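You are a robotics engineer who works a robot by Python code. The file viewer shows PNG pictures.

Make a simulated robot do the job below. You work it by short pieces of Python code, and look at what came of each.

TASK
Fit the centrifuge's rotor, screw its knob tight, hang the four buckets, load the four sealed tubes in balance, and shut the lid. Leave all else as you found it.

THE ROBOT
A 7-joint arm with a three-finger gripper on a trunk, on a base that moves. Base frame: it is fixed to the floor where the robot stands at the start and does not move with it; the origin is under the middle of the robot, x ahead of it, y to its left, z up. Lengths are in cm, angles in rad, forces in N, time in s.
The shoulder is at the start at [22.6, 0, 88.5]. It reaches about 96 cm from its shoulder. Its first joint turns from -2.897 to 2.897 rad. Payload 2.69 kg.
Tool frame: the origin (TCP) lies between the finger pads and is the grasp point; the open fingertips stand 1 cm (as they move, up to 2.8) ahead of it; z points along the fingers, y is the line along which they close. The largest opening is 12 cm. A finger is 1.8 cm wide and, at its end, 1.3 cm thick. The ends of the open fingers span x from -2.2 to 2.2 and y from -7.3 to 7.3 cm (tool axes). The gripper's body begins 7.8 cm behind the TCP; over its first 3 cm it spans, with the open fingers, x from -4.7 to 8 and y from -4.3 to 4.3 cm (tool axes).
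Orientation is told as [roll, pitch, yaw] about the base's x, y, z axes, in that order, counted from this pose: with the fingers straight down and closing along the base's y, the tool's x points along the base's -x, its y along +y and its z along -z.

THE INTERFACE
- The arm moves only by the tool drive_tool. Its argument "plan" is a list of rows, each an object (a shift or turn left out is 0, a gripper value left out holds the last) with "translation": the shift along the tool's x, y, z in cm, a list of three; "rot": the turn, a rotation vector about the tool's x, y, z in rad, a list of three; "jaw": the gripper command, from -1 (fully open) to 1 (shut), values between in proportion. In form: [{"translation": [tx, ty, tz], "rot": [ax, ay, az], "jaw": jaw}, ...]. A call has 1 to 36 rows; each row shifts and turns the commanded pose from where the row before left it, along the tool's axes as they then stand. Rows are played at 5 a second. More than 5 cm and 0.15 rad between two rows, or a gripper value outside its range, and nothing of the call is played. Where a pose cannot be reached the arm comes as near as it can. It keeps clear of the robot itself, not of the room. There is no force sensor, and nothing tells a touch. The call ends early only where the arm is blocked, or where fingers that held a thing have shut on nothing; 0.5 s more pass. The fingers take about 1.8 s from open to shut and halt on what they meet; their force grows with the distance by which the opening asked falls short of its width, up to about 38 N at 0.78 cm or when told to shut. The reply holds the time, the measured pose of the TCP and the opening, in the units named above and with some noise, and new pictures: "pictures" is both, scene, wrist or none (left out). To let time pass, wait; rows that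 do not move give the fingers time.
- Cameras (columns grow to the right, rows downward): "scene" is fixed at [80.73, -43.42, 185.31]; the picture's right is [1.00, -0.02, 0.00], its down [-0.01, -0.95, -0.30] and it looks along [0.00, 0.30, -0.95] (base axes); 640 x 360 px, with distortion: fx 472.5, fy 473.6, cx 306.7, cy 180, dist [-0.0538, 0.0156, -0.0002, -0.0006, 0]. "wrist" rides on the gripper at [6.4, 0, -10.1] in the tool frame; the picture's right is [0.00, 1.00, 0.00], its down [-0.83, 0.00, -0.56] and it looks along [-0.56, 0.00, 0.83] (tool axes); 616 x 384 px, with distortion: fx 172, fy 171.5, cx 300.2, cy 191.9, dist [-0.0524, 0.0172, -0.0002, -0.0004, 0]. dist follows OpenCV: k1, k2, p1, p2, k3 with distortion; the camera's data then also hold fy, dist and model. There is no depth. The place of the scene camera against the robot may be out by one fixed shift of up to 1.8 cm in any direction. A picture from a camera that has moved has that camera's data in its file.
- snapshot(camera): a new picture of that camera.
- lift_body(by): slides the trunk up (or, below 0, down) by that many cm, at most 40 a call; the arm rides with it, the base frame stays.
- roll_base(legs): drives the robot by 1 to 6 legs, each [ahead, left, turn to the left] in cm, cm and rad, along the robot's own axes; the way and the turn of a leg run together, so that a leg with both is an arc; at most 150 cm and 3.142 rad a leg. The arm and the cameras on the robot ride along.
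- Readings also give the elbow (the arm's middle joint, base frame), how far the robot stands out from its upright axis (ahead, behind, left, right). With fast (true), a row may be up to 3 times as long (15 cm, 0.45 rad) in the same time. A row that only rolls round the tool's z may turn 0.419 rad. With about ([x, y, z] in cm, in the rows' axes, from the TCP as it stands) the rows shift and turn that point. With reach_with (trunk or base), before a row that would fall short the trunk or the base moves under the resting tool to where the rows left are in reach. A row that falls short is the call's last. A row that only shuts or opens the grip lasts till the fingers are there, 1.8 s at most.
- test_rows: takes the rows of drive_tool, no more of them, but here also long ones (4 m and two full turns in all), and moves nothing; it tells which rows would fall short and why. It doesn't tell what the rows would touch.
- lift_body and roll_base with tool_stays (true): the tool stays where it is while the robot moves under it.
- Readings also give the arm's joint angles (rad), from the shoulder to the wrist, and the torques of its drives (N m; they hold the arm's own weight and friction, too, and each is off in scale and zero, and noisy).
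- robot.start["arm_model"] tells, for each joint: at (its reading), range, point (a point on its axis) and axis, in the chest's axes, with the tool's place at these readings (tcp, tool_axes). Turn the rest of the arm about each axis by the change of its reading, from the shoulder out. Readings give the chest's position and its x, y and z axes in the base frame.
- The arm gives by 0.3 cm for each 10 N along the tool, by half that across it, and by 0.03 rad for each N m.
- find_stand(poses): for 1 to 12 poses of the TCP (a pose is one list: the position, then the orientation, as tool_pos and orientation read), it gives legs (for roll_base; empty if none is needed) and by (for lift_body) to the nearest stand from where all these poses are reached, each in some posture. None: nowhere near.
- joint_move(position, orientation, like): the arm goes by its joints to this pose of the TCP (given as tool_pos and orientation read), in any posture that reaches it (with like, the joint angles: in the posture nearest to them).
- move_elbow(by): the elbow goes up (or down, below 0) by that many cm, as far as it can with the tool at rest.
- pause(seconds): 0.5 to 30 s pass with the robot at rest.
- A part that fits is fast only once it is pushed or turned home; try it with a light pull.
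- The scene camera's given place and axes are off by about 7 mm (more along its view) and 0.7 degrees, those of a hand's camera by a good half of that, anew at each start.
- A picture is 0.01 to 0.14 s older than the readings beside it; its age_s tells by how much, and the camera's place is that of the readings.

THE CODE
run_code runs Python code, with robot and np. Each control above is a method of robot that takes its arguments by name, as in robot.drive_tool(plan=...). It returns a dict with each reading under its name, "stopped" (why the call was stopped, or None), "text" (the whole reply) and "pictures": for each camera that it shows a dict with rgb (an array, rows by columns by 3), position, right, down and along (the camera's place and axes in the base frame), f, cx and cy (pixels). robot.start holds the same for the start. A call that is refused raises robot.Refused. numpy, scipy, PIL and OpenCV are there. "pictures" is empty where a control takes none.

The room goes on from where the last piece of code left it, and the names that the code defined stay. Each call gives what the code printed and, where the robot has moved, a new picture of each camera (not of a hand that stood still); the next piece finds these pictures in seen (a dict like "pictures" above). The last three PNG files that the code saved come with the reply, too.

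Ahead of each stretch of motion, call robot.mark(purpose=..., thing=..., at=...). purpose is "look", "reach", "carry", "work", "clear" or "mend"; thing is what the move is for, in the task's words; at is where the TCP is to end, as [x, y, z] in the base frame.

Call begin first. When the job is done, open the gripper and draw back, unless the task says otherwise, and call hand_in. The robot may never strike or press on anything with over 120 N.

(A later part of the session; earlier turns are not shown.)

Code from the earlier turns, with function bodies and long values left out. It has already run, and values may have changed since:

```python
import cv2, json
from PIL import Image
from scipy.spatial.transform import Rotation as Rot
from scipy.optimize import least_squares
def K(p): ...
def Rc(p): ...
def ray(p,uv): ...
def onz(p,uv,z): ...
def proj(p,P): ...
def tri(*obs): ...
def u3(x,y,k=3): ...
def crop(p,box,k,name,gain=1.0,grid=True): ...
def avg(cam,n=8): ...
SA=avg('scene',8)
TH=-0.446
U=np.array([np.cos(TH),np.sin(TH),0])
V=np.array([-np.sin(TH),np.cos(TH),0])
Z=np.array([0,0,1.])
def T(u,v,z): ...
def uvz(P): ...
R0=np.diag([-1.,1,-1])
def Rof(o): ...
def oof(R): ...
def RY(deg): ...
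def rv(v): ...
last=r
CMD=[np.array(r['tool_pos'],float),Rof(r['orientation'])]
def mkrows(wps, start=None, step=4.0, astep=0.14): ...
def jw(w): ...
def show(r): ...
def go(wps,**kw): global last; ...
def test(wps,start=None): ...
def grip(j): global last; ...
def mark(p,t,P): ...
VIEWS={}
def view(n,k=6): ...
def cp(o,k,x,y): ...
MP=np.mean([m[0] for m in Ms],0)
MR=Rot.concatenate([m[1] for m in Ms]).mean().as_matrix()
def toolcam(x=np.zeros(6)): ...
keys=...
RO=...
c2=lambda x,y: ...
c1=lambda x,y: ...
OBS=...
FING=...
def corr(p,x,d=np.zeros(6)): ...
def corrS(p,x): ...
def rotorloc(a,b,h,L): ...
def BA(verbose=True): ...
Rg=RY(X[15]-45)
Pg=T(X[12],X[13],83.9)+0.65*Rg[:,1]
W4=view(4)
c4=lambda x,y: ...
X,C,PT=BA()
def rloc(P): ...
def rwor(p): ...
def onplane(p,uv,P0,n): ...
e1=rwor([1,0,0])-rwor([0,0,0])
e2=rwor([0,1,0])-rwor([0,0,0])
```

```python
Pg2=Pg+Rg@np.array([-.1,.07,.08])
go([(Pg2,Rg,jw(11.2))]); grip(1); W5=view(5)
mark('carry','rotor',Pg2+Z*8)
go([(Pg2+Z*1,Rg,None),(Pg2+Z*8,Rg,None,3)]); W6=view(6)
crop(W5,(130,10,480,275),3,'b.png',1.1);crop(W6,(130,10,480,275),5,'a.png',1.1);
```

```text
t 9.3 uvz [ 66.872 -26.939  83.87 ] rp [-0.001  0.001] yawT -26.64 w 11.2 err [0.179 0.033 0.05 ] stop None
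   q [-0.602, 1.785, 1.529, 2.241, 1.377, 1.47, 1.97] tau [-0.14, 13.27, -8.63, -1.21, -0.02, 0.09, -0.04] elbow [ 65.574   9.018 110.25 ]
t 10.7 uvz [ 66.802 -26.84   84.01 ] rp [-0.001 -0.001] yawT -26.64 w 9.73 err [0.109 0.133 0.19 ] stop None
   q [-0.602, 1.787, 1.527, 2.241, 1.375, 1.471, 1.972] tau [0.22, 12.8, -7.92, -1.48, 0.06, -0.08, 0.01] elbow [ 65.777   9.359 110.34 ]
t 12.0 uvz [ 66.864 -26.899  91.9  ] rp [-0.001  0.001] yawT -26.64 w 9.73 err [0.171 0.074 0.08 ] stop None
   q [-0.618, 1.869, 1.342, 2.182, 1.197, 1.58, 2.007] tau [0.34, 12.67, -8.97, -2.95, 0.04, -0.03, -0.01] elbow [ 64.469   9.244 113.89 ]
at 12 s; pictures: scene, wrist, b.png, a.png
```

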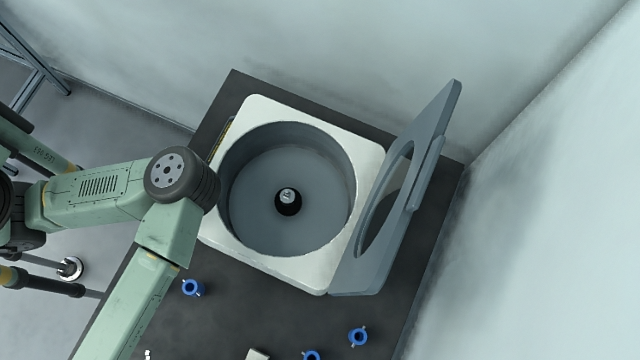

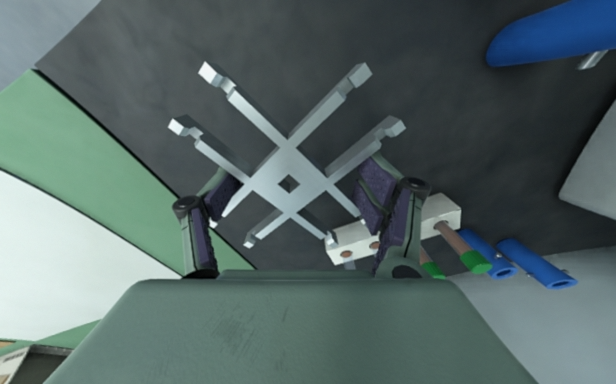

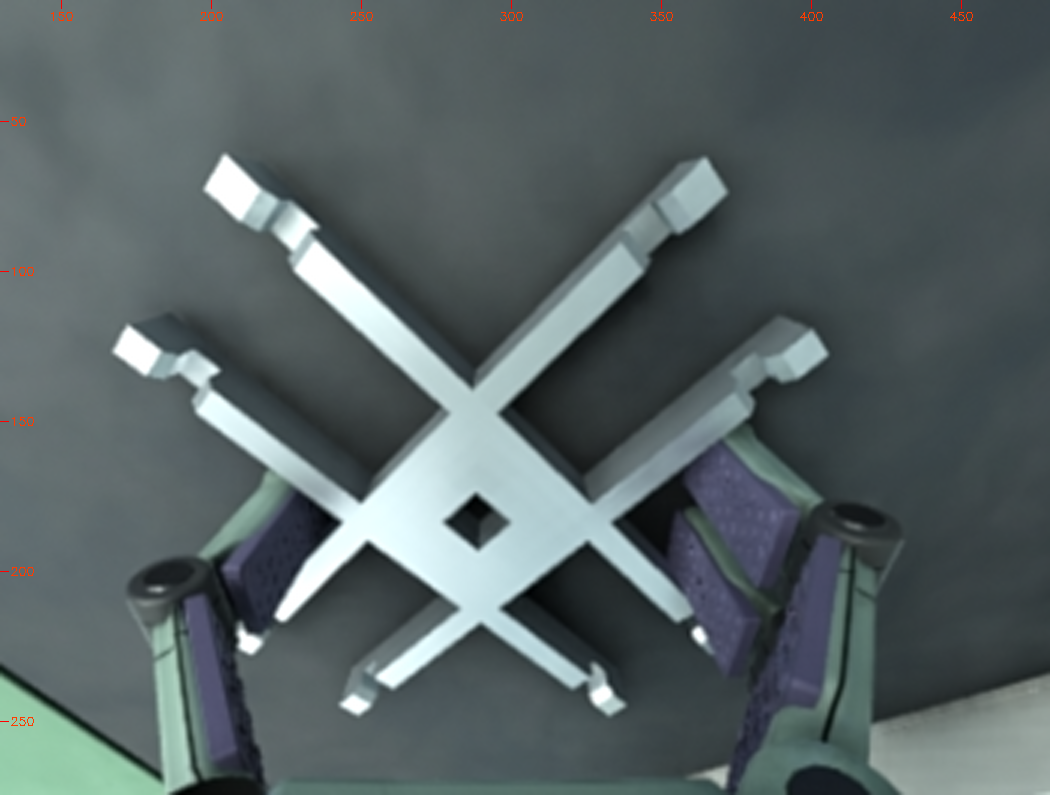

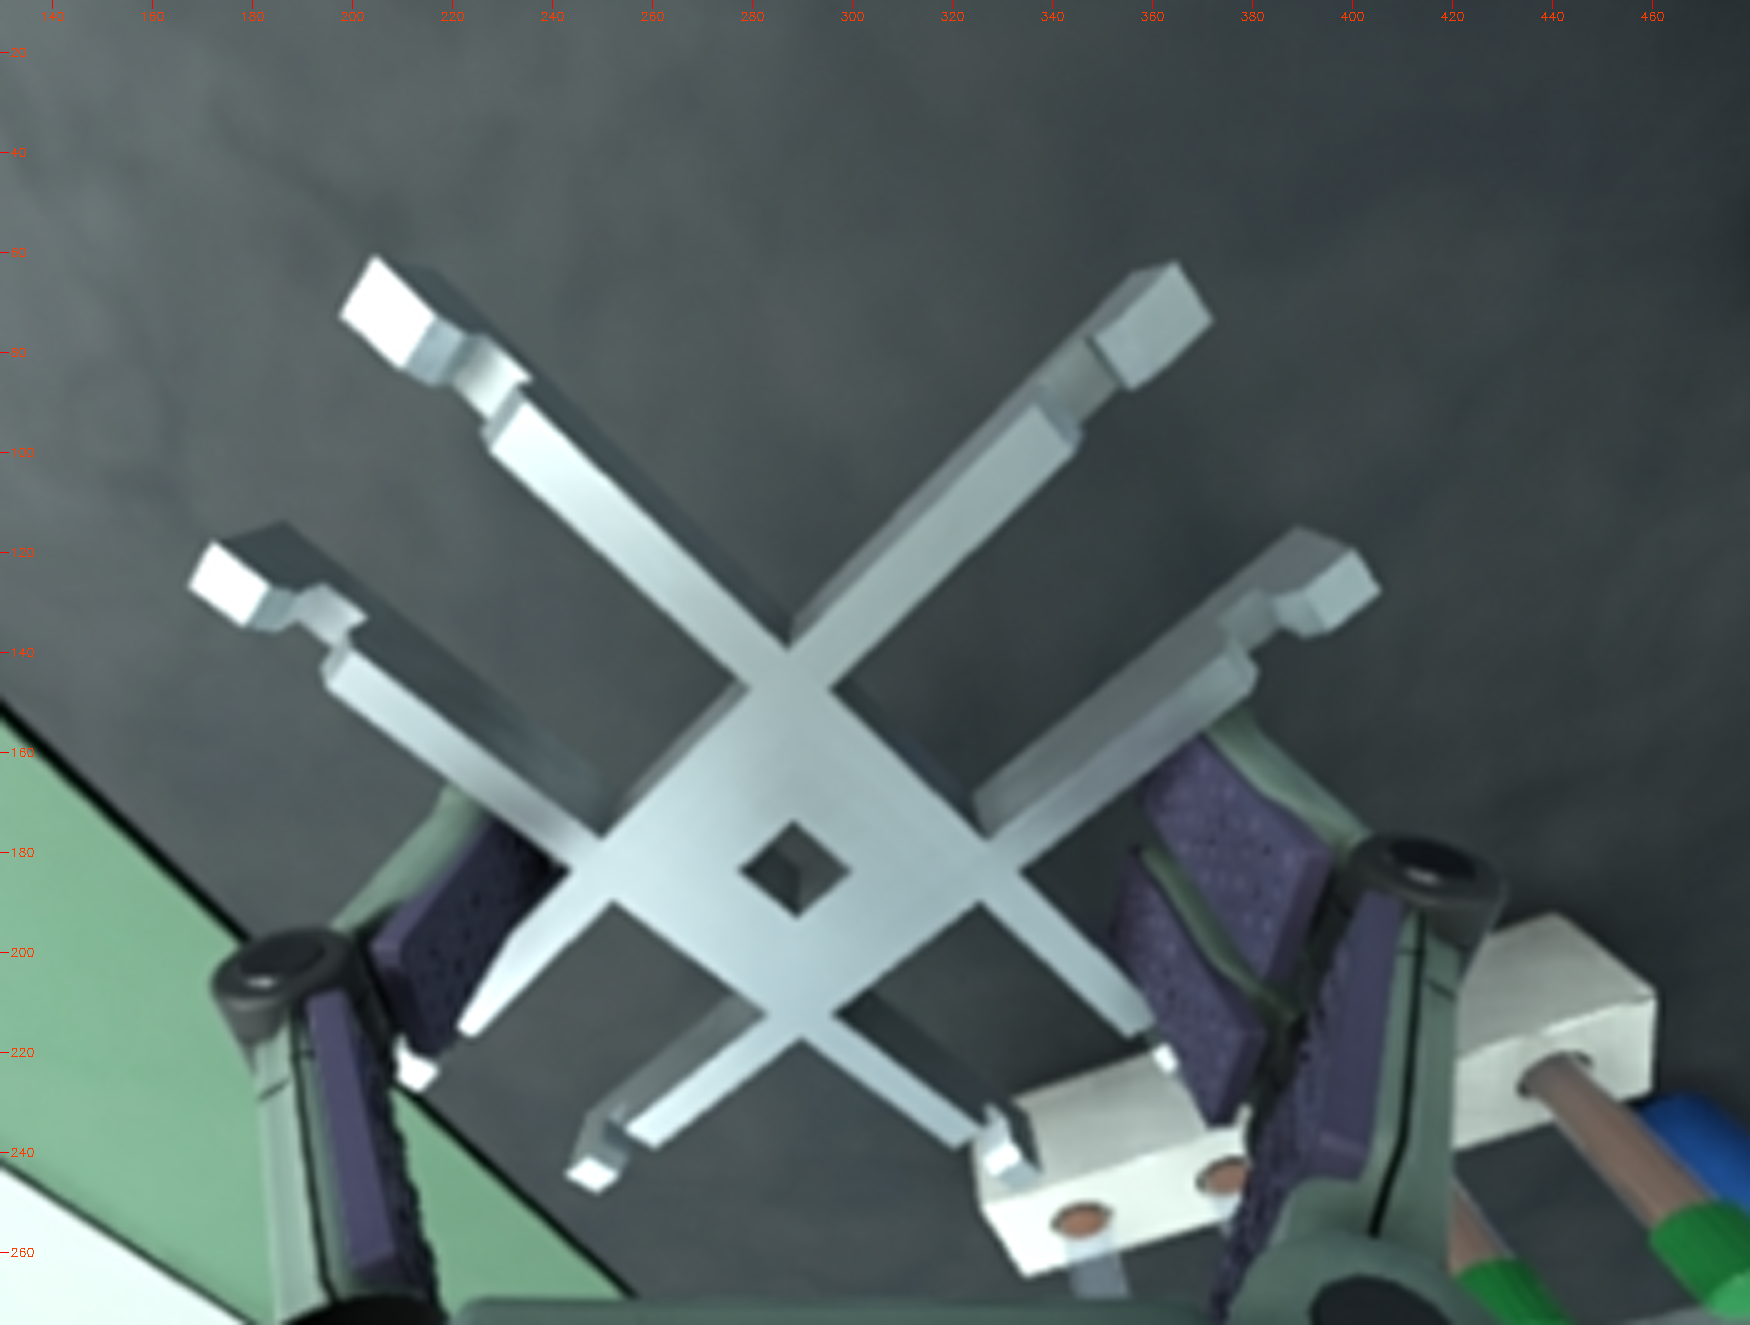

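```python
from scipy.ndimage import map_coordinates, gaussian_filter
def CC(v): return corr(VIEWS[v] if not isinstance(v,dict) else v,X[:6])
def edges(p,P,Tn,rad=2.5,pol=0,chan=None):
    # P: 3D points, Tn: 3D tangents; returns pixel edge points, normals, strength
    a=proj(p,P);b=proj(p,P+1e-2*Tn);t=b-a;t/=np.linalg.norm(t,axis=1)[:,None];n=np.c_[-t[:,1],t[:,0]]
    ss=np.arange(-rad-.5,rad+.51,.1);im=np.array(p['rgb'],np.float32)
    ims=[im[...,i] for i in range(3)] if chan is None else [im@np.array(chan,np.float32)]
    xy=a[:,None]+ss[None,:,None]*n[:,None]
    pr=np.array([map_coordinates(i,[xy[...,1],xy[...,0]],order=3,mode='nearest') for i in ims])
    g=pr[:,:,10:]-pr[:,:,:-10];s2=ss[5:-5]
    g=np.sqrt((g**2).mean(0)) if pol==0 else pol*g.mean(0)
    k=g.argmax(1);st=g.max(1);st[(k==0)|(k==len(s2)-1)]=0
    return a+s2[k][:,None]*n,n,st
def circ(c,r,ang): return T(*c)+r*(np.cos(ang)[:,None]*U+np.sin(ang)[:,None]*V), -np.sin(ang)[:,None]*U+np.cos(ang)[:,None]*V
def draw(p,box,k,name,polys,gain=1.0,pts=None):
    c=crop(p,box,k,None,gain)
    for P in polys:
        q=(proj(p,P)-box[:2]+.5)*k-.5;cv2.polylines(c,[np.round(q*16).astype(np.int32)],False,(255,0,0),1,cv2.LINE_AA,4)
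    if name:Image.fromarray(c).save(name)
    return c
ang=np.linspace(0,2*np.pi,91)
x=np.array([76.7,19.3,95,13.2])
for rad in(8,4,2,1.5):
    E=[(C[v],)+edges(C[v],*circ(x[:3],x[3],ang),rad) for v in('S',1,2)]
    f=lambda x:np.concatenate([((proj(p,circ(x[:3],x[3],ang)[0])-e)*n).sum(1)*(st>30) for p,e,n,st in E])
    x=least_squares(f,x,loss='cauchy',f_scale=rad/4).x;print(x)
ZT=x[2]
for q in [(549.3,165.3),(555.3,157),(537.5,161.3),(542.5,154),(566.5,155.3)]: print(q,uvz(onz(C[2],q,91.6)),uvz(onz(C[2],q,90.2)))
print('view offsets',X[25:25+30].reshape(-1,6))
for n,q in [('lid near-side top inner',u3(1105,878)),('outer',u3(1140,880)),('lid far top inner',u3(1360,234)),('far outer',u3(1387,255)),('hinge',u3(985,880))]:
    o,d=ray(C['S'],q);print(n,[uvz(onplane(C['S'],q,T(0,v,0),V)) for v in(3.8,34.8)])
```

```text
[76.719 19.251 97.475 13.56 ]
[76.697 19.277 97.501 13.58 ]
[76.704 19.278 97.516 13.578]
[76.704 19.282 97.52  13.578]
(549.3, 165.3) [77.311 18.639 91.6  ] [78.415 20.773 90.2  ]
(555.3, 157) [76.03  18.578 91.6  ] [77.051 20.708 90.2  ]
(537.5, 161.3) [76.265 16.73  91.6  ] [77.301 18.741 90.2  ]
(542.5, 154) [75.168 16.715 91.6  ] [76.134 18.725 90.2  ]
(566.5, 155.3) [76.053 19.752 91.6  ] [77.076 21.957 90.2  ]
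view offsets [[-0.003 -0.067  0.128 -0.001 -0.    -0.   ]
 [ 0.017  0.022  0.006  0.001 -0.001  0.001]
 [-0.006  0.01  -0.021  0.     0.    -0.   ]
 [ 0.059 -0.023 -0.003 -0.    -0.    -0.   ]
 [-0.085 -0.001  0.003  0.     0.001  0.   ]]
lid near-side top inner [array([ 96.238,   3.8  , 125.974]), array([ 119.634,   34.8  , -132.204])]
outer [array([ 97.117,   3.8  , 129.925]), array([ 124.387,   34.8  , -110.833])]
lid far top inner [array([ 91.86 ,   3.8  , 174.029]), array([ 95.951,  34.8  , 127.745])]
far outer [array([ 92.147,   3.8  , 173.889]), array([ 97.507,  34.8  , 126.991])]
hinge [array([ 92.216,   3.8  , 101.542]), array([  97.876,   34.8  , -264.366])]
at 12 s; pictures: none, as the robot has not moved
```

```python
def toolof(p):
    Rt=Rot.from_matrix(Rc(p)).as_matrix()@MR.T; return p['position']-Rt@MP,Rt
for v in(2,3,4,5,6):
    p=VIEWS[v];a,b=toolof(p);print(v,uvz(a-p['cmd'][0]),uvz(p['tool']-p['cmd'][0]),Rot.from_matrix(b@p['cmd'][1].T).as_rotvec())
CMD[0]=(toolof(W6)[0]+W6['tool'])/2
HOLE=np.array([-.15,-.55,.73]); Rr=RY(-45)
Pseat=T(76.7,19.3,91.7)-Rr@HOLE
mark('carry','rotor',Pseat)
go([(T(67.6,-24,98),RY(-28),None),(T(69,-18,101.8),RY(-31),None),(T(70.5,-11,102.8),RY(-34),None),(T(76.2,10,102.5),RY(-44),None),(T(77.1,14.2,101.3),Rr,None,2.5)])
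W7=view(7);crop(W7,(130,10,480,275),5,'a.png',1.1);
```

```text
2 [ 0.053  0.063 -0.099] [ 0.036  0.032 -0.1  ] [-0.001 -0.002  0.002]
3 [-0.058  0.071 -0.003] [-0.052  0.06  -0.1  ] [ 0.001 -0.002 -0.001]
4 [0.079 0.102 0.022] [-0.059 -0.01   0.06 ] [ 0.001 -0.002  0.003]
5 [0.141 0.046 0.039] [0.109 0.133 0.19 ] [-0.001 -0.002  0.002]
6 [ 0.229  0.13  -0.088] [0.171 0.074 0.08 ] [ 0.    -0.002  0.003]
t 14.5 uvz [ 74.063   2.37  102.71 ] rp [ 0.006 -0.001] yawT -40.45 w 9.73 err [ -3.037 -11.83    1.41 ] stop None
   q [-1.206, 1.724, 1.03, 1.922, 1.216, 2.012, 3.009] tau [0.41, 15.81, -8.93, -1.99, 0.08, 0.0, 0.01] elbow [ 50.041  24.004 109.63 ]
at 15 s; pictures: scene, wrist, a.png
```

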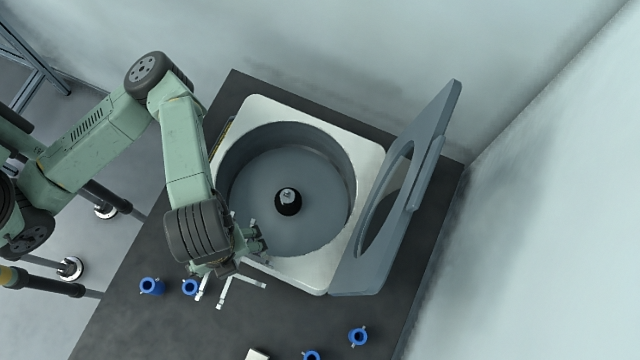

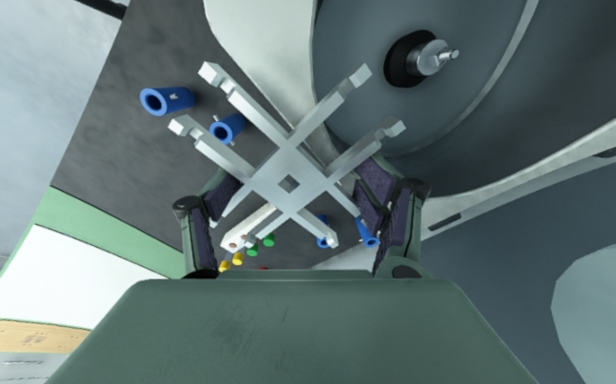

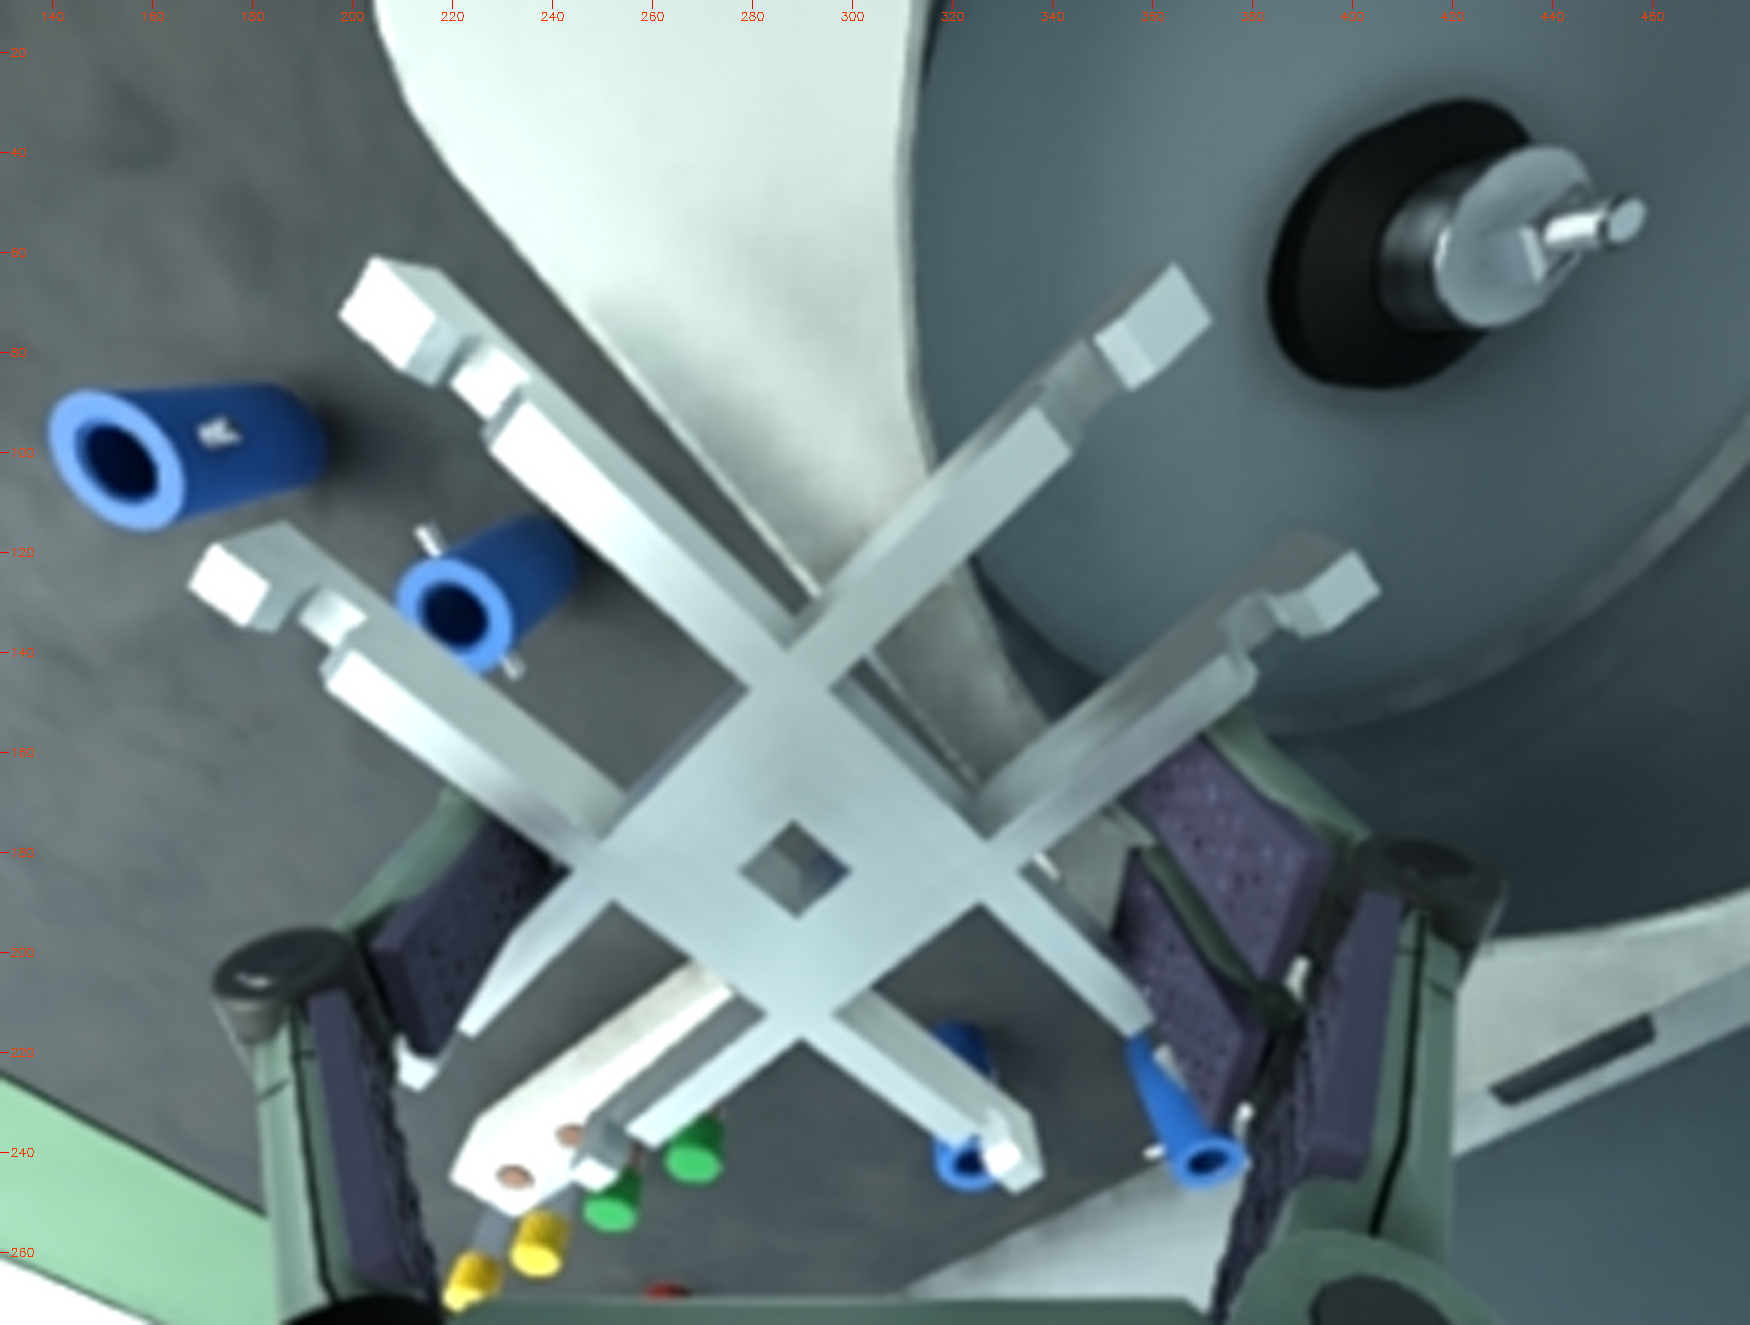

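```python
print(last['text'])
def sync(p=None):
    if p is None: p=robot.snapshot(camera='wrist')['pictures']['wrist']
    a,b=toolof(p);CMD[0]=(a+np.array(last['tool_pos']))/2;CMD[1]=Rot.from_matrix([b,Rof(last['orientation'])]).mean().as_matrix()
sync(W7)
def go(wps,check=True,**kw):
    global last
    a={k:kw.pop(k) for k in('step','astep') if k in kw}
    rows,P,R=mkrows(wps,**a)
    if check:
        t=robot.test_rows(plan=rows if len(rows)<=36 else mkrows([w[:3] for w in wps],step=400,astep=3.2)[0])['text']
        if 'every row is in reach' not in t: raise RuntimeError(t)
    for i in range(0,len(rows),36):
        r=robot.drive_tool(plan=rows[i:i+36],**kw); last=r
        if r['stopped'] or 'short' in r['text']:
            print(r['text']); sync(); show(r); raise RuntimeError('ended early')
    CMD[0],CMD[1]=P,R; show(r); return r
Rr=RY(45)
test([(T(78.5,14.2,101.3),Rr,None),(T(76.7,19.3,97),Rr,None),(T(76.7,19.3,92),Rr,None)])
crop(W7,(405,30,470,85),18,'a.png',1.0);
```

```text
clock: 14.5
tool_pos: [67.84, -29.81, 102.71]
orientation: [0.006, -0.001, -1.152]
gripper_width: 9.73
joint angles: [-1.206, 1.724, 1.03, 1.922, 1.216, 2.012, 3.009]
joint torques: [0.41, 15.81, -8.93, -1.99, 0.08, 0.0, 0.01]
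elbow: [55.5, 0.07, 109.63]
out of reach, approached as far as the arm can: row 10 (row 10: joint 6, 7 at its end (1 is at the shoulder); short by 0.5 cm and 0.0 rad)
joints allow a turn about the tool's z of: [0.0, -1.92]
trunk travel left (down, up): [-60.1, 1.2]
robot x, y, heading: [7.72, -12.18, -0.446]
stands out: [67.9, 30.6, 38.8, 30.6]
chest position: [18.94, -17.73, 102.59]
chest axes: [[0.9019, -0.432, 0.0], [0.432, 0.9019, 0.0], [0.0, 0.0, 1.0]]
every row is in reach
at 15 s; pictures: scene, wrist, a.png
```

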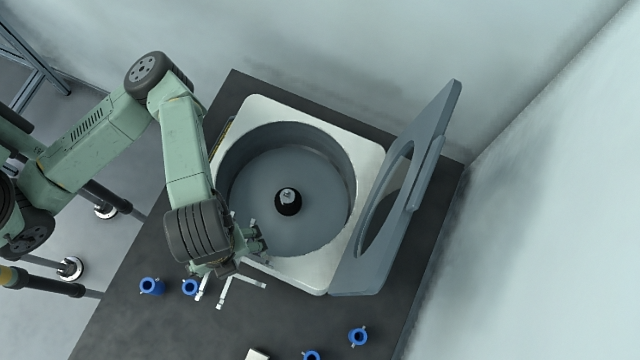

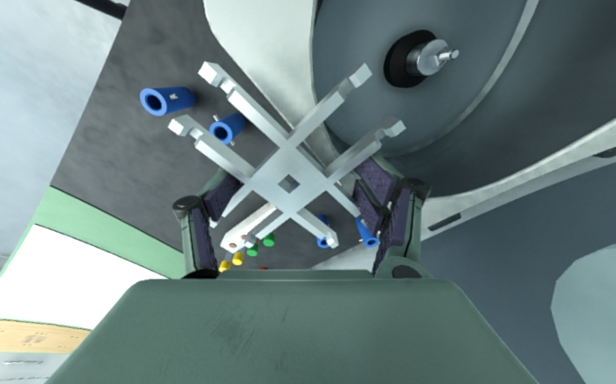

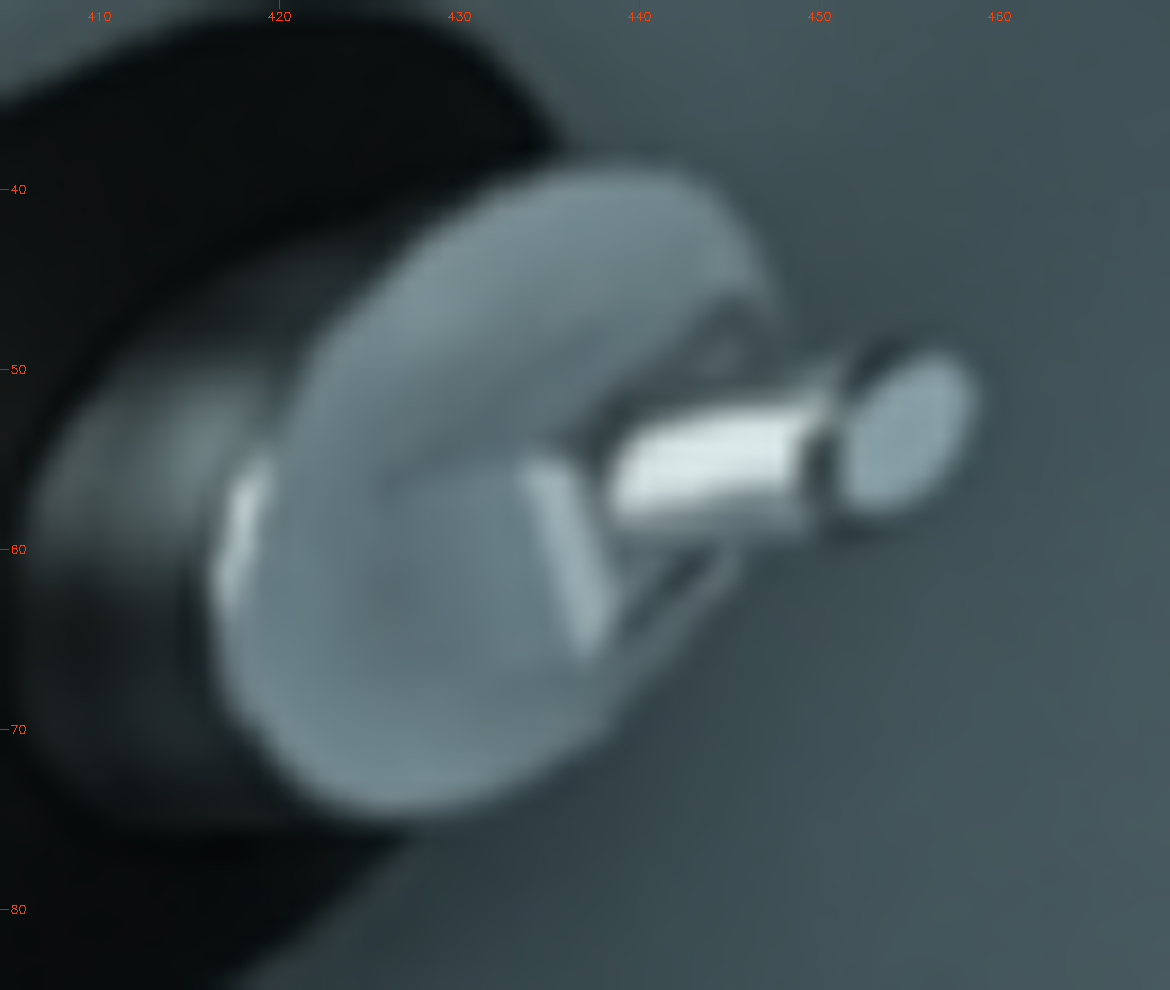

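```python
Pseat=T(76.7,19.3,91.7)-Rr@HOLE
mark('carry','rotor',Pseat)
go([(T(78.2,16.3,101.3),Rr,None)])
W8=view(8);crop(W8,(130,10,480,275),5,'a.png',1.1);
q=proj(CC(8),PT['stud'])[0].astype(int);print(q);crop(W8,(q[0]-30,q[1]-35,q[0]+30,q[1]+20),18,'b.png',1.1);
```

```text
t 17.2 uvz [ 78.226  16.265 101.22 ] rp [-0.002  0.002] yawT 45.26 w 9.73 err [ 0.026 -0.035 -0.08 ] stop None
   q [-1.395, 1.944, 1.33, 1.63, 1.175, 1.772, 2.03] tau [0.35, 16.4, -9.62, -2.73, 0.04, 0.01, -0.02] elbow [ 43.879  24.117 116.29 ]
[327 157]
at 17 s; pictures: scene, wrist, a.png, b.png
```

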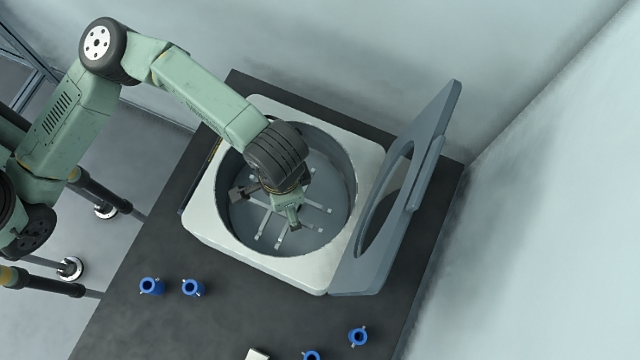

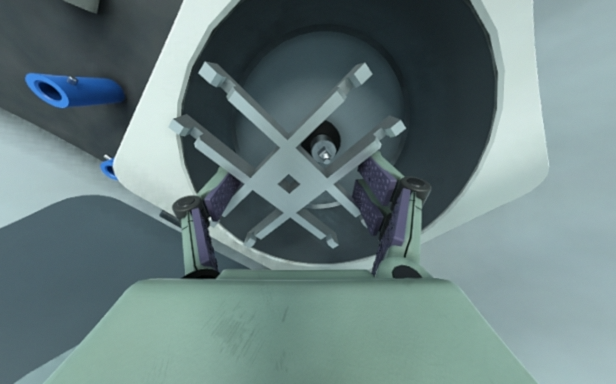

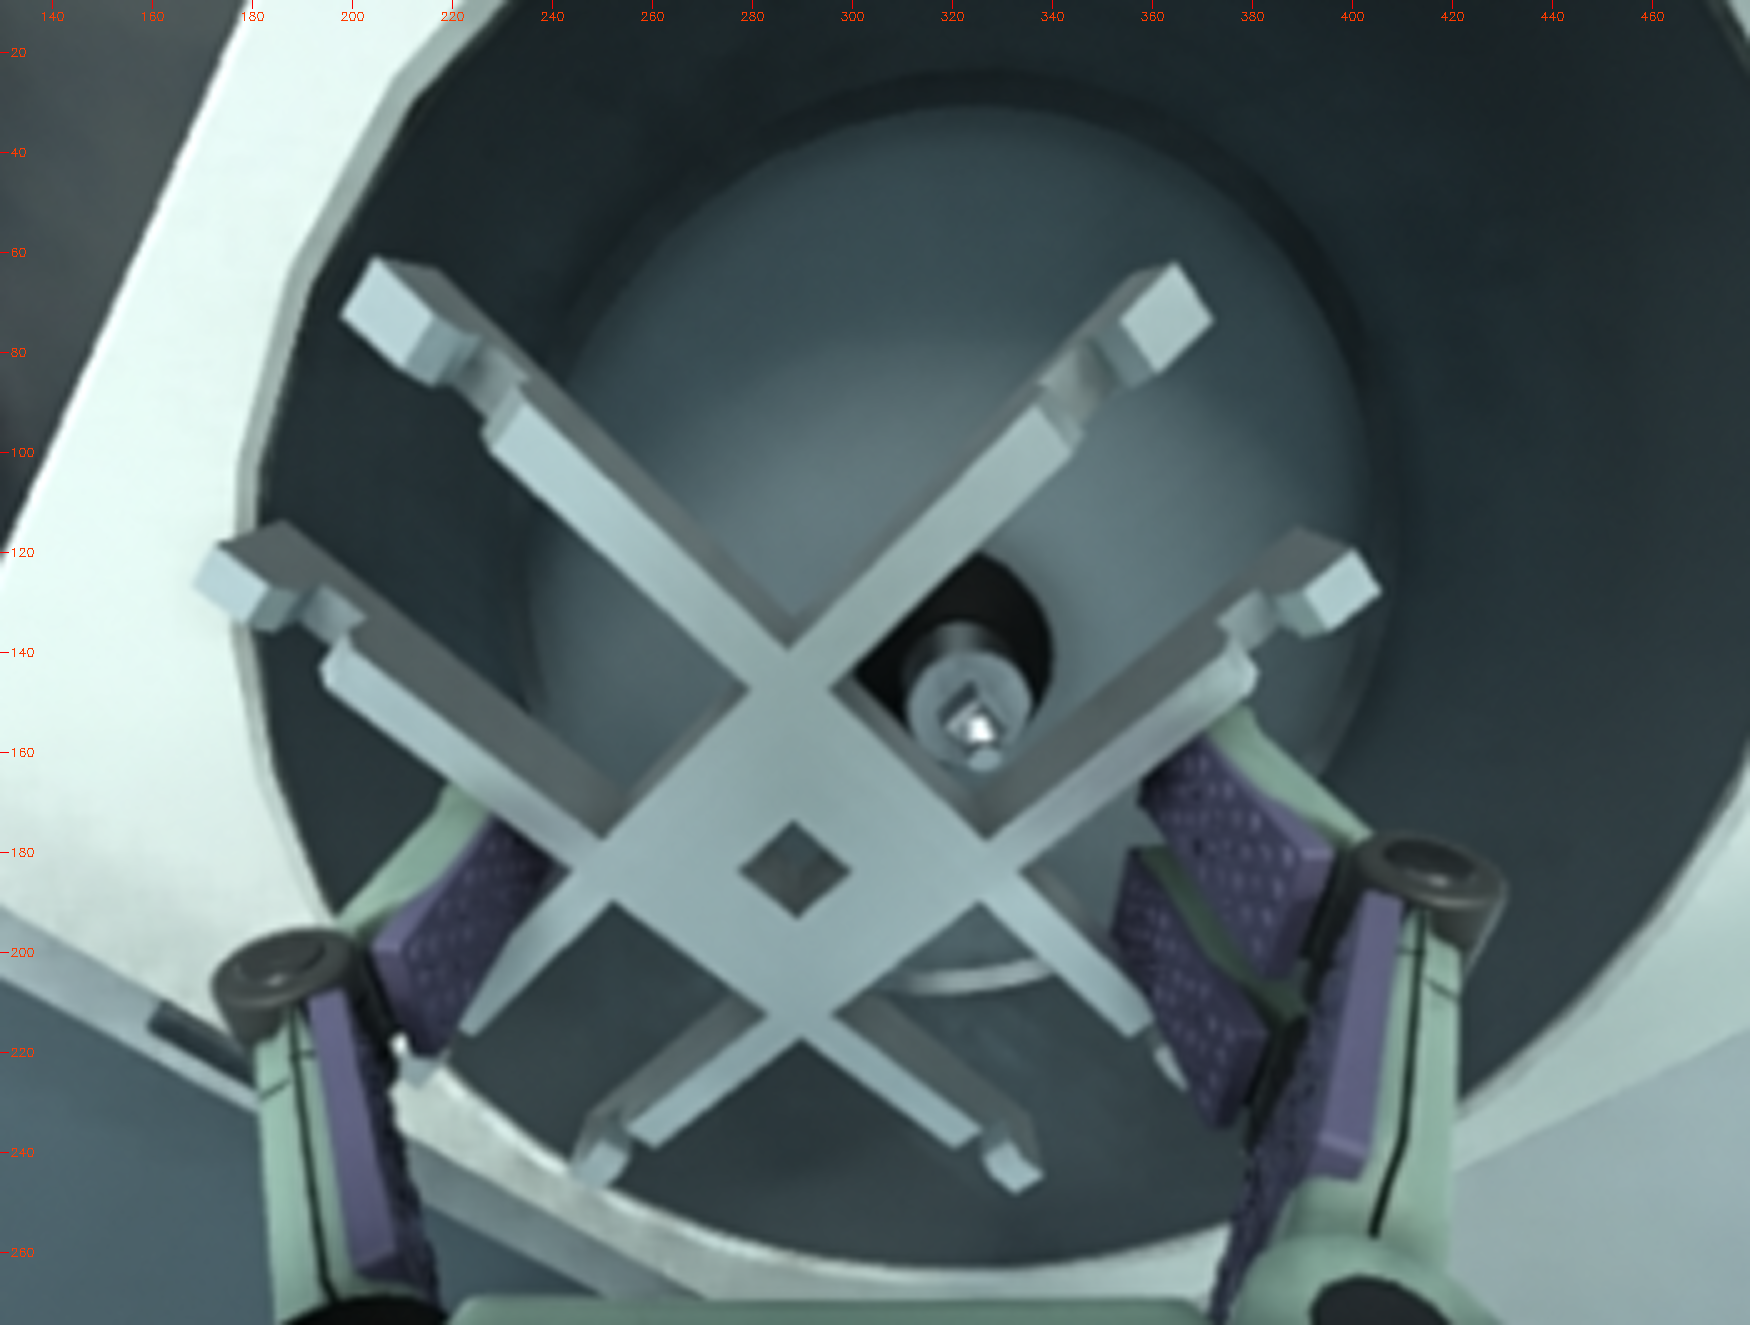

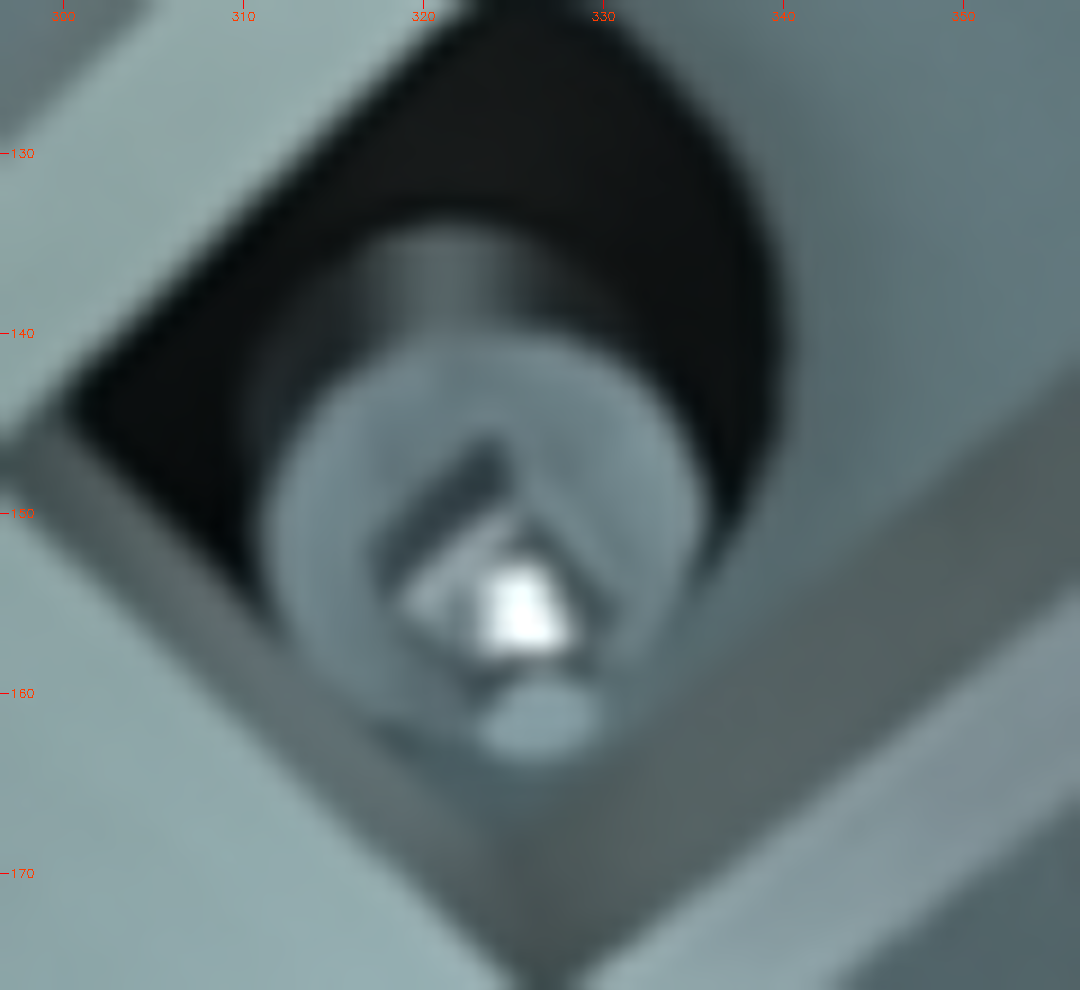

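```python
def fitcirc(p,c,radii,rads=(3,1.5,1),thr=8,ang=np.linspace(0,2*np.pi,60,endpoint=False),uv0=None,chan=None,pols=None,fixr=0.1):
    c=np.array(c,float)
    if uv0 is not None: c=uvz(onz(p,uv0,c[2]))
    x=np.r_[c[:2],radii]
    for rad in rads:
        E=[edges(p,*circ([x[0],x[1],c[2]],r,ang),rad,chan=chan,pol=(pols[i] if pols else 0)) for i,r in enumerate(x[2:])]
        f=lambda x:np.concatenate([((proj(p,circ([x[0],x[1],c[2]],r,ang)[0])-e)*n).sum(1)*(st>thr) for r,(e,n,st) in zip(x[2:],E)]+[(x[2:]-radii)/fixr*.3])
        o=least_squares(f,x,loss='cauchy',f_scale=.3);x=o.x
    return x,proj(p,T(x[0],x[1],c[2]))[0],np.median(np.abs(o.fun))
OBS['stud'].update({7:(454.8,53.7),8:(326.4,161.4)})
OBS['b1'].update({7:c4(118,461),8:(49,91)});OBS['b2'][7]=c4(455,615);OBS['b3'][7]=c4(1206,1162)
OBS['g1'][7]=c4(693,1162);OBS['g2'][7]=c4(610,1211);OBS['y1'][7]=c4(536,1255);OBS['rk3'][7]=c4(450,1177);OBS['rk4'][7]=c4(512,1217)
def CV(v): return corrS(SA,X[6:12]) if v=='S' else CC(v)
for b in('b1','b2','b3','b4'):
    for v,uv in OBS[b].items():
        if (b,v) in[('b4','S')]:continue
        x,q,e=fitcirc(CV(v),uvz(PT[b]),np.array([.92,1.53]),rads=(1.5,1),uv0=uv);print(b,v,x,q-uv,round(e,2));OBS[b][v]=tuple(q)
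OBS['collar']={}
for v,uv in{'S':(287,195.7),7:(432.5,57),8:(323.4,152)}.items():
    x,q,e=fitcirc(CV(v),[76.7,19.3,90.2],np.array([1.6]),rads=(2,1),uv0=uv,thr=5);print('collar',v,x,q-uv,e);OBS['collar'][v]=tuple(q)
X,C,PT=BA();print(X[25:25+42].reshape(-1,6))
```

```text
b1 S [59.029 -8.657  0.927  1.542] [0.113 0.352] 0.1
b1 1 [59.001 -8.623  0.879  1.551] [-0.182  0.084] 0.12
b1 2 [59.08  -8.599  0.84   1.558] [-0.147  0.724] 0.16
b1 7 [59.024 -8.357  0.934  1.544] [-0.161  0.384] 0.11
b1 8 [94.688 -7.46   0.979  1.556] [-0.796  0.257] 0.08
b2 S [66.875 -5.449  0.904  1.539] [0.101 0.342] 0.11
b2 0 [66.881 -5.184  0.937  1.537] [-1.039  0.828] 0.08
b2 1 [66.914 -5.399  0.845  1.573] [ 0.098 -0.122] 0.13
b2 2 [66.972 -5.346  0.847  1.604] [-0.228  0.272] 0.16
b2 7 [66.869 -5.161  0.887  1.532] [-0.14   0.215] 0.1
b3 S [101.053  -0.191   0.9     1.562] [0.216 0.215] 0.1
b3 1 [100.822  -0.198   0.678   1.534] [-0.101  0.03 ] 0.06
b3 3 [101.016  -0.116   0.965   1.535] [-0.867  0.808] 0.07
b3 7 [100.681   0.089   0.793   1.561] [0.363 0.01 ] 0.15
b4 1 [94.409 -7.722  0.78   1.587] [-0.095  0.077] 0.14
b4 2 [94.445 -7.626  0.851  1.577] [-0.063  0.125] 0.1
b4 3 [94.52  -7.545  0.932  1.554] [0.162 0.862] 0.05
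collar S [76.741 19.295  1.585] [-0.054 -0.105] 0.11089766028865705
collar 7 [76.733 19.429  1.545] [-0.405  0.702] 0.1751637991312142
collar 8 [76.979 19.536  1.557] [-0.154 -0.667] 0.131736572434096
rotor 3 [0.044 0.001] 0.272175869287873
rotor 2 [ 0.029 -0.09 ] 0.24955467185945995
rotor 1 [ 0.013 -0.002] 0.3064190925793669
rotor 4 [-0.018 -0.024] 0.37807733751002603
fing 0.6880622113649354
b1 [60.31  -5.484 96.912] [  1.5  -9.2  12.7  10.7  59.4   1.7 -24.7   0.4  -0.    0. ]
b2 [66.783 -5.18  89.775] [-0.3  2.8  0.1  0.2 -0.1 -0.3  0.5 -0.7  0.3  0.5]
b3 [101.196  -0.057  89.918] [-0.5 -1.3  0.2  0.3 -0.3  0.1  0.3  0.4]
b4 [94.334 -7.587 89.96 ] [-0.1  0.1  0.1 -0.2  0.3  0.3 -0.1 -0.1]
rk1 [ 82.494 -10.881  86.209] [ 0.   0.5  0.2  0.  -0.  -0.2  0.1 -0.1]
rk2 [ 86.715 -10.899  86.243] [-0.1  0.5  0.1  0.1  0.2  0.2  0.1 -0.4]
rk1b [ 82.529 -10.975  82.315] [-0.  -0.  -0.   0.   0.  -0.1]
rk3 [ 82.218 -29.839  86.46 ] [-0.2  0.1  0.   0.   0.  -0.4]
rk4 [ 86.077 -29.854  86.658] [-0.2 -0.2  0.   0.2  0.2 -0.2]
rk3b [ 82.338 -29.889  82.501] [ 0.   0.1 -0.  -0.1]
g1 [ 84.455 -13.541  92.728] [-0.1 -0.2 -0.1 -0.2  0.   0.5  0.2 -0.6]
g2 [ 84.335 -18.088  92.918] [ 0.1 -0.1 -0.   0.1  0.  -0. ]
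y1 [ 84.297 -22.631  92.95 ] [-0.1 -0.3  0.   0.   0.1  0.1]
knob [100.715 -34.667  84.407] [-0.  -0.   0.1 -0. ]
tc [49.921 47.205 79.317] [-0.2 -0.2 -0.1 -0. ]
stud [77.155 20.254 92.874] [ -0.2   0.2  -1.9  -0.6   0.8   0.    8.5 126.2]
collar [77.548 20.87  88.021] [  2.9  -0.4  -1.4   0.1   7.  106.5]
mount [ 0.618  0.226 -0.646 -0.01   0.002  0.005] [0.085 0.032 0.2   0.002 0.002 0.002]
scene [ 0.853  4.971  1.143 -0.037  0.008  0.031]
rotor [ 66.277 -27.415  83.648  18.032   1.627   2.421   0.609   8.411] [0.084 0.058 0.216 0.124 0.012 0.014 0.011 0.046]
fing [ 0.9    6.222  1.063  6.46  -3.639]
[[  0.241   0.042  -0.051   0.     -0.      0.001]
 [  0.086   0.097  -0.031   0.003  -0.001   0.   ]
 [  0.162   0.124  -0.118  -0.      0.002  -0.002]
 [  0.092  -0.011   0.02    0.     -0.     -0.001]
 [ -0.024  -0.065   0.001   0.001   0.001  -0.   ]
 [ -0.013  -0.044   0.25   -0.      0.      0.001]
 [-18.958  -9.667 -15.286   0.159  -0.274   0.004]]
at 17 s; pictures: none, as the robot has not moved
```

```python
OBS['b4'][8]=OBS['b1'].pop(8)
X,C,PT=BA();print(X[25:25+42].reshape(-1,6))
for v in(7,8):
    p=VIEWS[v];a,b=toolof(p);print(v,uvz(a-p['tool']),Rot.from_matrix(b@p['Rt'].T).as_rotvec())
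```

```text
rotor 3 [0.033 0.029] 0.21614004724244043
rotor 2 [ 0.025 -0.015] 0.23867446122238306
rotor 1 [-0.012 -0.051] 0.30507849979623847
rotor 4 [-0.017 -0.007] 0.27481489756325345
fing 0.4270202525006877
b1 [59.045 -8.517 89.309] [ 0.2  0.   0.   0.1 -0.  -0.2  0.   0.2]
b2 [66.951 -5.289 89.189] [ 0.3 -0.1 -0.   0.1 -0.  -0.1 -0.1 -0.2 -0.   0.2]
b3 [101.186  -0.064  89.346] [-0.1 -0.5  0.1  0.4 -0.1 -0.1 -0.   0.4]
b4 [94.52  -7.555 89.341] [ 0.2  0.3  0.3  0.   0.3  0.1  0.  -0.2  0.  -0.2]
rk1 [ 82.695 -10.913  85.68 ] [-0.3  0.   0.3  0.5 -0.   0.1 -0.  -0.1]
rk2 [ 86.927 -10.891  85.623] [-0.3  0.5  0.3  0.4  0.2  0.3  0.  -0.4]
rk1b [ 82.616 -11.019  81.812] [-0.1  0.2 -0.2  0.1  0.1 -0.2]
rk3 [ 82.564 -29.958  85.675] [ 0.1  0.2 -0.  -0.1 -0.1  0. ]
rk4 [ 86.421 -29.945  85.87 ] [ 0.1 -0.2 -0.   0.   0.   0.2]
rk3b [ 82.476 -29.933  81.899] [-0.   0.1  0.  -0. ]
g1 [ 84.68  -13.588  92.135] [-0.  -0.   0.  -0.4 -0.   0.3  0.1 -0.2]
g2 [ 84.651 -18.197  92.193] [ 0.1 -0.  -0.  -0.2  0.   0.3]
y1 [ 84.666 -22.794  92.171] [-0.  -0.2  0.  -0.3  0.1  0.5]
knob [100.921 -34.648  83.673] [ 0. -0. -0.  0.]
tc [49.192 45.852 80.802] [-0.   0.1  0.1  0. ]
stud [76.879 19.536 93.254] [ 0.1 -0.2 -0.1  0.7  0.  -0.2  0.2 -0.3]
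collar [76.883 19.507 90.121] [-0.  -0.1 -0.  -0.  -0.1 -0. ]
mount [ 0.255  0.109 -0.247 -0.001  0.006  0.003] [0.055 0.024 0.155 0.001 0.001 0.001]
scene [ 0.259  1.667 -0.391 -0.004  0.005  0.007]
rotor [ 66.399 -27.533  83.199  18.257   1.621   2.411   0.606   8.387] [0.063 0.046 0.179 0.1   0.011 0.013 0.011 0.044]
fing [ 0.858  5.978  1.071  6.159 -3.492]
[[ 0.023  0.013  0.044 -0.    -0.     0.   ]
 [ 0.029  0.036  0.014  0.001 -0.001  0.   ]
 [ 0.003  0.02  -0.023  0.001  0.    -0.001]
 [ 0.069 -0.018 -0.022 -0.     0.    -0.   ]
 [-0.074  0.    -0.027  0.     0.001  0.   ]
 [ 0.031 -0.034  0.096 -0.002 -0.001  0.001]
 [-0.094 -0.008 -0.012 -0.     0.001 -0.   ]]
7 [-0.04   0.194 -0.143] [0.002 0.002 0.   ]
8 [ 0.115 -0.053  0.102] [ 0.003 -0.     0.   ]
at 17 s; pictures: none, as the robot has not moved
```

```python
SP=(uvz(PT['stud'])+uvz(PT['collar']))[:2]/2
def sq(h,z,a): return np.array([T(SP[0]+h*2**.5*np.cos(t),SP[1]+h*2**.5*np.sin(t),z) for t in np.radians(a+45+90*np.arange(5))])
pl=[sq(.55,90.12,0),sq(.55,91.35,0)]
a=draw(C[7],(415,35,465,80),14,None,pl,1.3);b=draw(C[8],(300,128,350,173),14,None,pl,1.3);c=draw(C[2],(530,135,580,180),14,None,pl,1.3)
Image.fromarray(np.hstack([a,b,c])).save('a.png')
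for v,qs in[(7,[(433.4,55),(436.6,66.2),(445.7,45.5)]),(8,[(318.3,154.8),(325,149),(330.5,155.5)]),(2,[(549.3,165.3),(555.3,157),(566.5,155.3)])]:
    print(v,[uvz(onz(C[v],q,91.35))[:2]-SP for q in qs])
obs=[c4(*q) for q in [(789,649),(750,688),(830,689),(571,871),(604,838),(612,900),(1021,871),(987,839),(980,902),(801,1038),(767,1014),(832,1014),(793,821),(738,871),(851,871),(797,917),(375,256),(339,315),(214,541),(187,586),(1175,261),(1214,319),(1354,549),(1383,591)]]
PL=rotorloc(*X[16:20])[:24]
def rin(x): return PL@(rv(x[3:])@R0@rv([0,0,np.pi/4])).T+x[:3]
o=least_squares(lambda x:(proj(toolcam(X[:6]),rin(x))-obs).ravel(),np.r_[HOLE,0,0,0]);print(o.x,np.degrees(o.x[3:]),o.fun.std());HOLE=o.x[:3]
i=6;a,b=toolof(W8);print('tool8 by BA',uvz(a+X[25+6*i:28+6*i]),'read',uvz(W8['tool']),'cmd',uvz(CMD[0]))
```

```text
7 [array([-0.556, -0.514]), array([ 0.635, -0.534]), array([-0.537,  0.666])]
8 [array([ 0.544, -0.548]), array([-0.545, -0.539]), array([-0.493,  0.598])]
2 [array([ 0.725, -0.369]), array([-0.576, -0.431]), array([-0.55 ,  0.761])]
[-0.123 -0.638  0.731 -0.     0.001  0.003] [-0.025  0.058  0.149] 0.24727937080506954
tool8 by BA [ 78.259  16.163 101.31 ] read [ 78.226  16.265 101.22 ] cmd [ 78.2  16.3 101.3]
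at 17 s; pictures: none, as the robot has not moved
```

```python
CMD[0]=T(78.25,16.19,101.28);Rr=RY(44.6)
Pseat=T(SP[0],SP[1],90.12+1.5)-Rr@HOLE
mark('carry','rotor',Pseat)
go([(Pseat+Z*5.5,Rr,None,2.5),(Pseat+Z*3.7,Rr,None,1)])
W9=view(9)
print('cam tool err',uvz(toolof(W9)[0]-CMD[0]))
# reference circles from views 7, 8
x=np.array([SP[0],SP[1],83.,12.3])
for rad in(8,4,2,1.5):
    E=[(C[v],)+edges(C[v],*circ(x[:3],x[3],ang),rad) for v in('S',7,8)]
    f=lambda x:np.concatenate([((proj(p,circ(x[:3],x[3],ang)[0])-e)*n).sum(1)*(st>4) for p,e,n,st in E])
    x=least_squares(f,x,loss='cauchy',f_scale=rad/4).x
print(x)
draw(CC(9),(150,20,450,260),5,'a.png',[circ([*SP,90.12],1.56,ang)[0],circ([*SP,93.25],.35,ang)[0],circ(x[:3],x[3],ang)[0]],1.3);
```

```text
t 18.7 uvz [76.291 19.895 95.98 ] rp [-0.003  0.002] yawT 44.69 w 9.73 err [-0.054  0.006 -0.071] stop None
   q [-1.482, 1.859, 1.381, 1.696, 1.255, 1.714, 2.096] tau [0.13, 16.87, -10.09, -2.14, -0.02, 0.02, -0.01] elbow [ 41.251  26.019 113.43 ]
cam tool err [ 0.142 -0.015 -0.174]
[76.87  19.508 84.475 13.086]
at 19 s; pictures: scene, wrist, a.png
```

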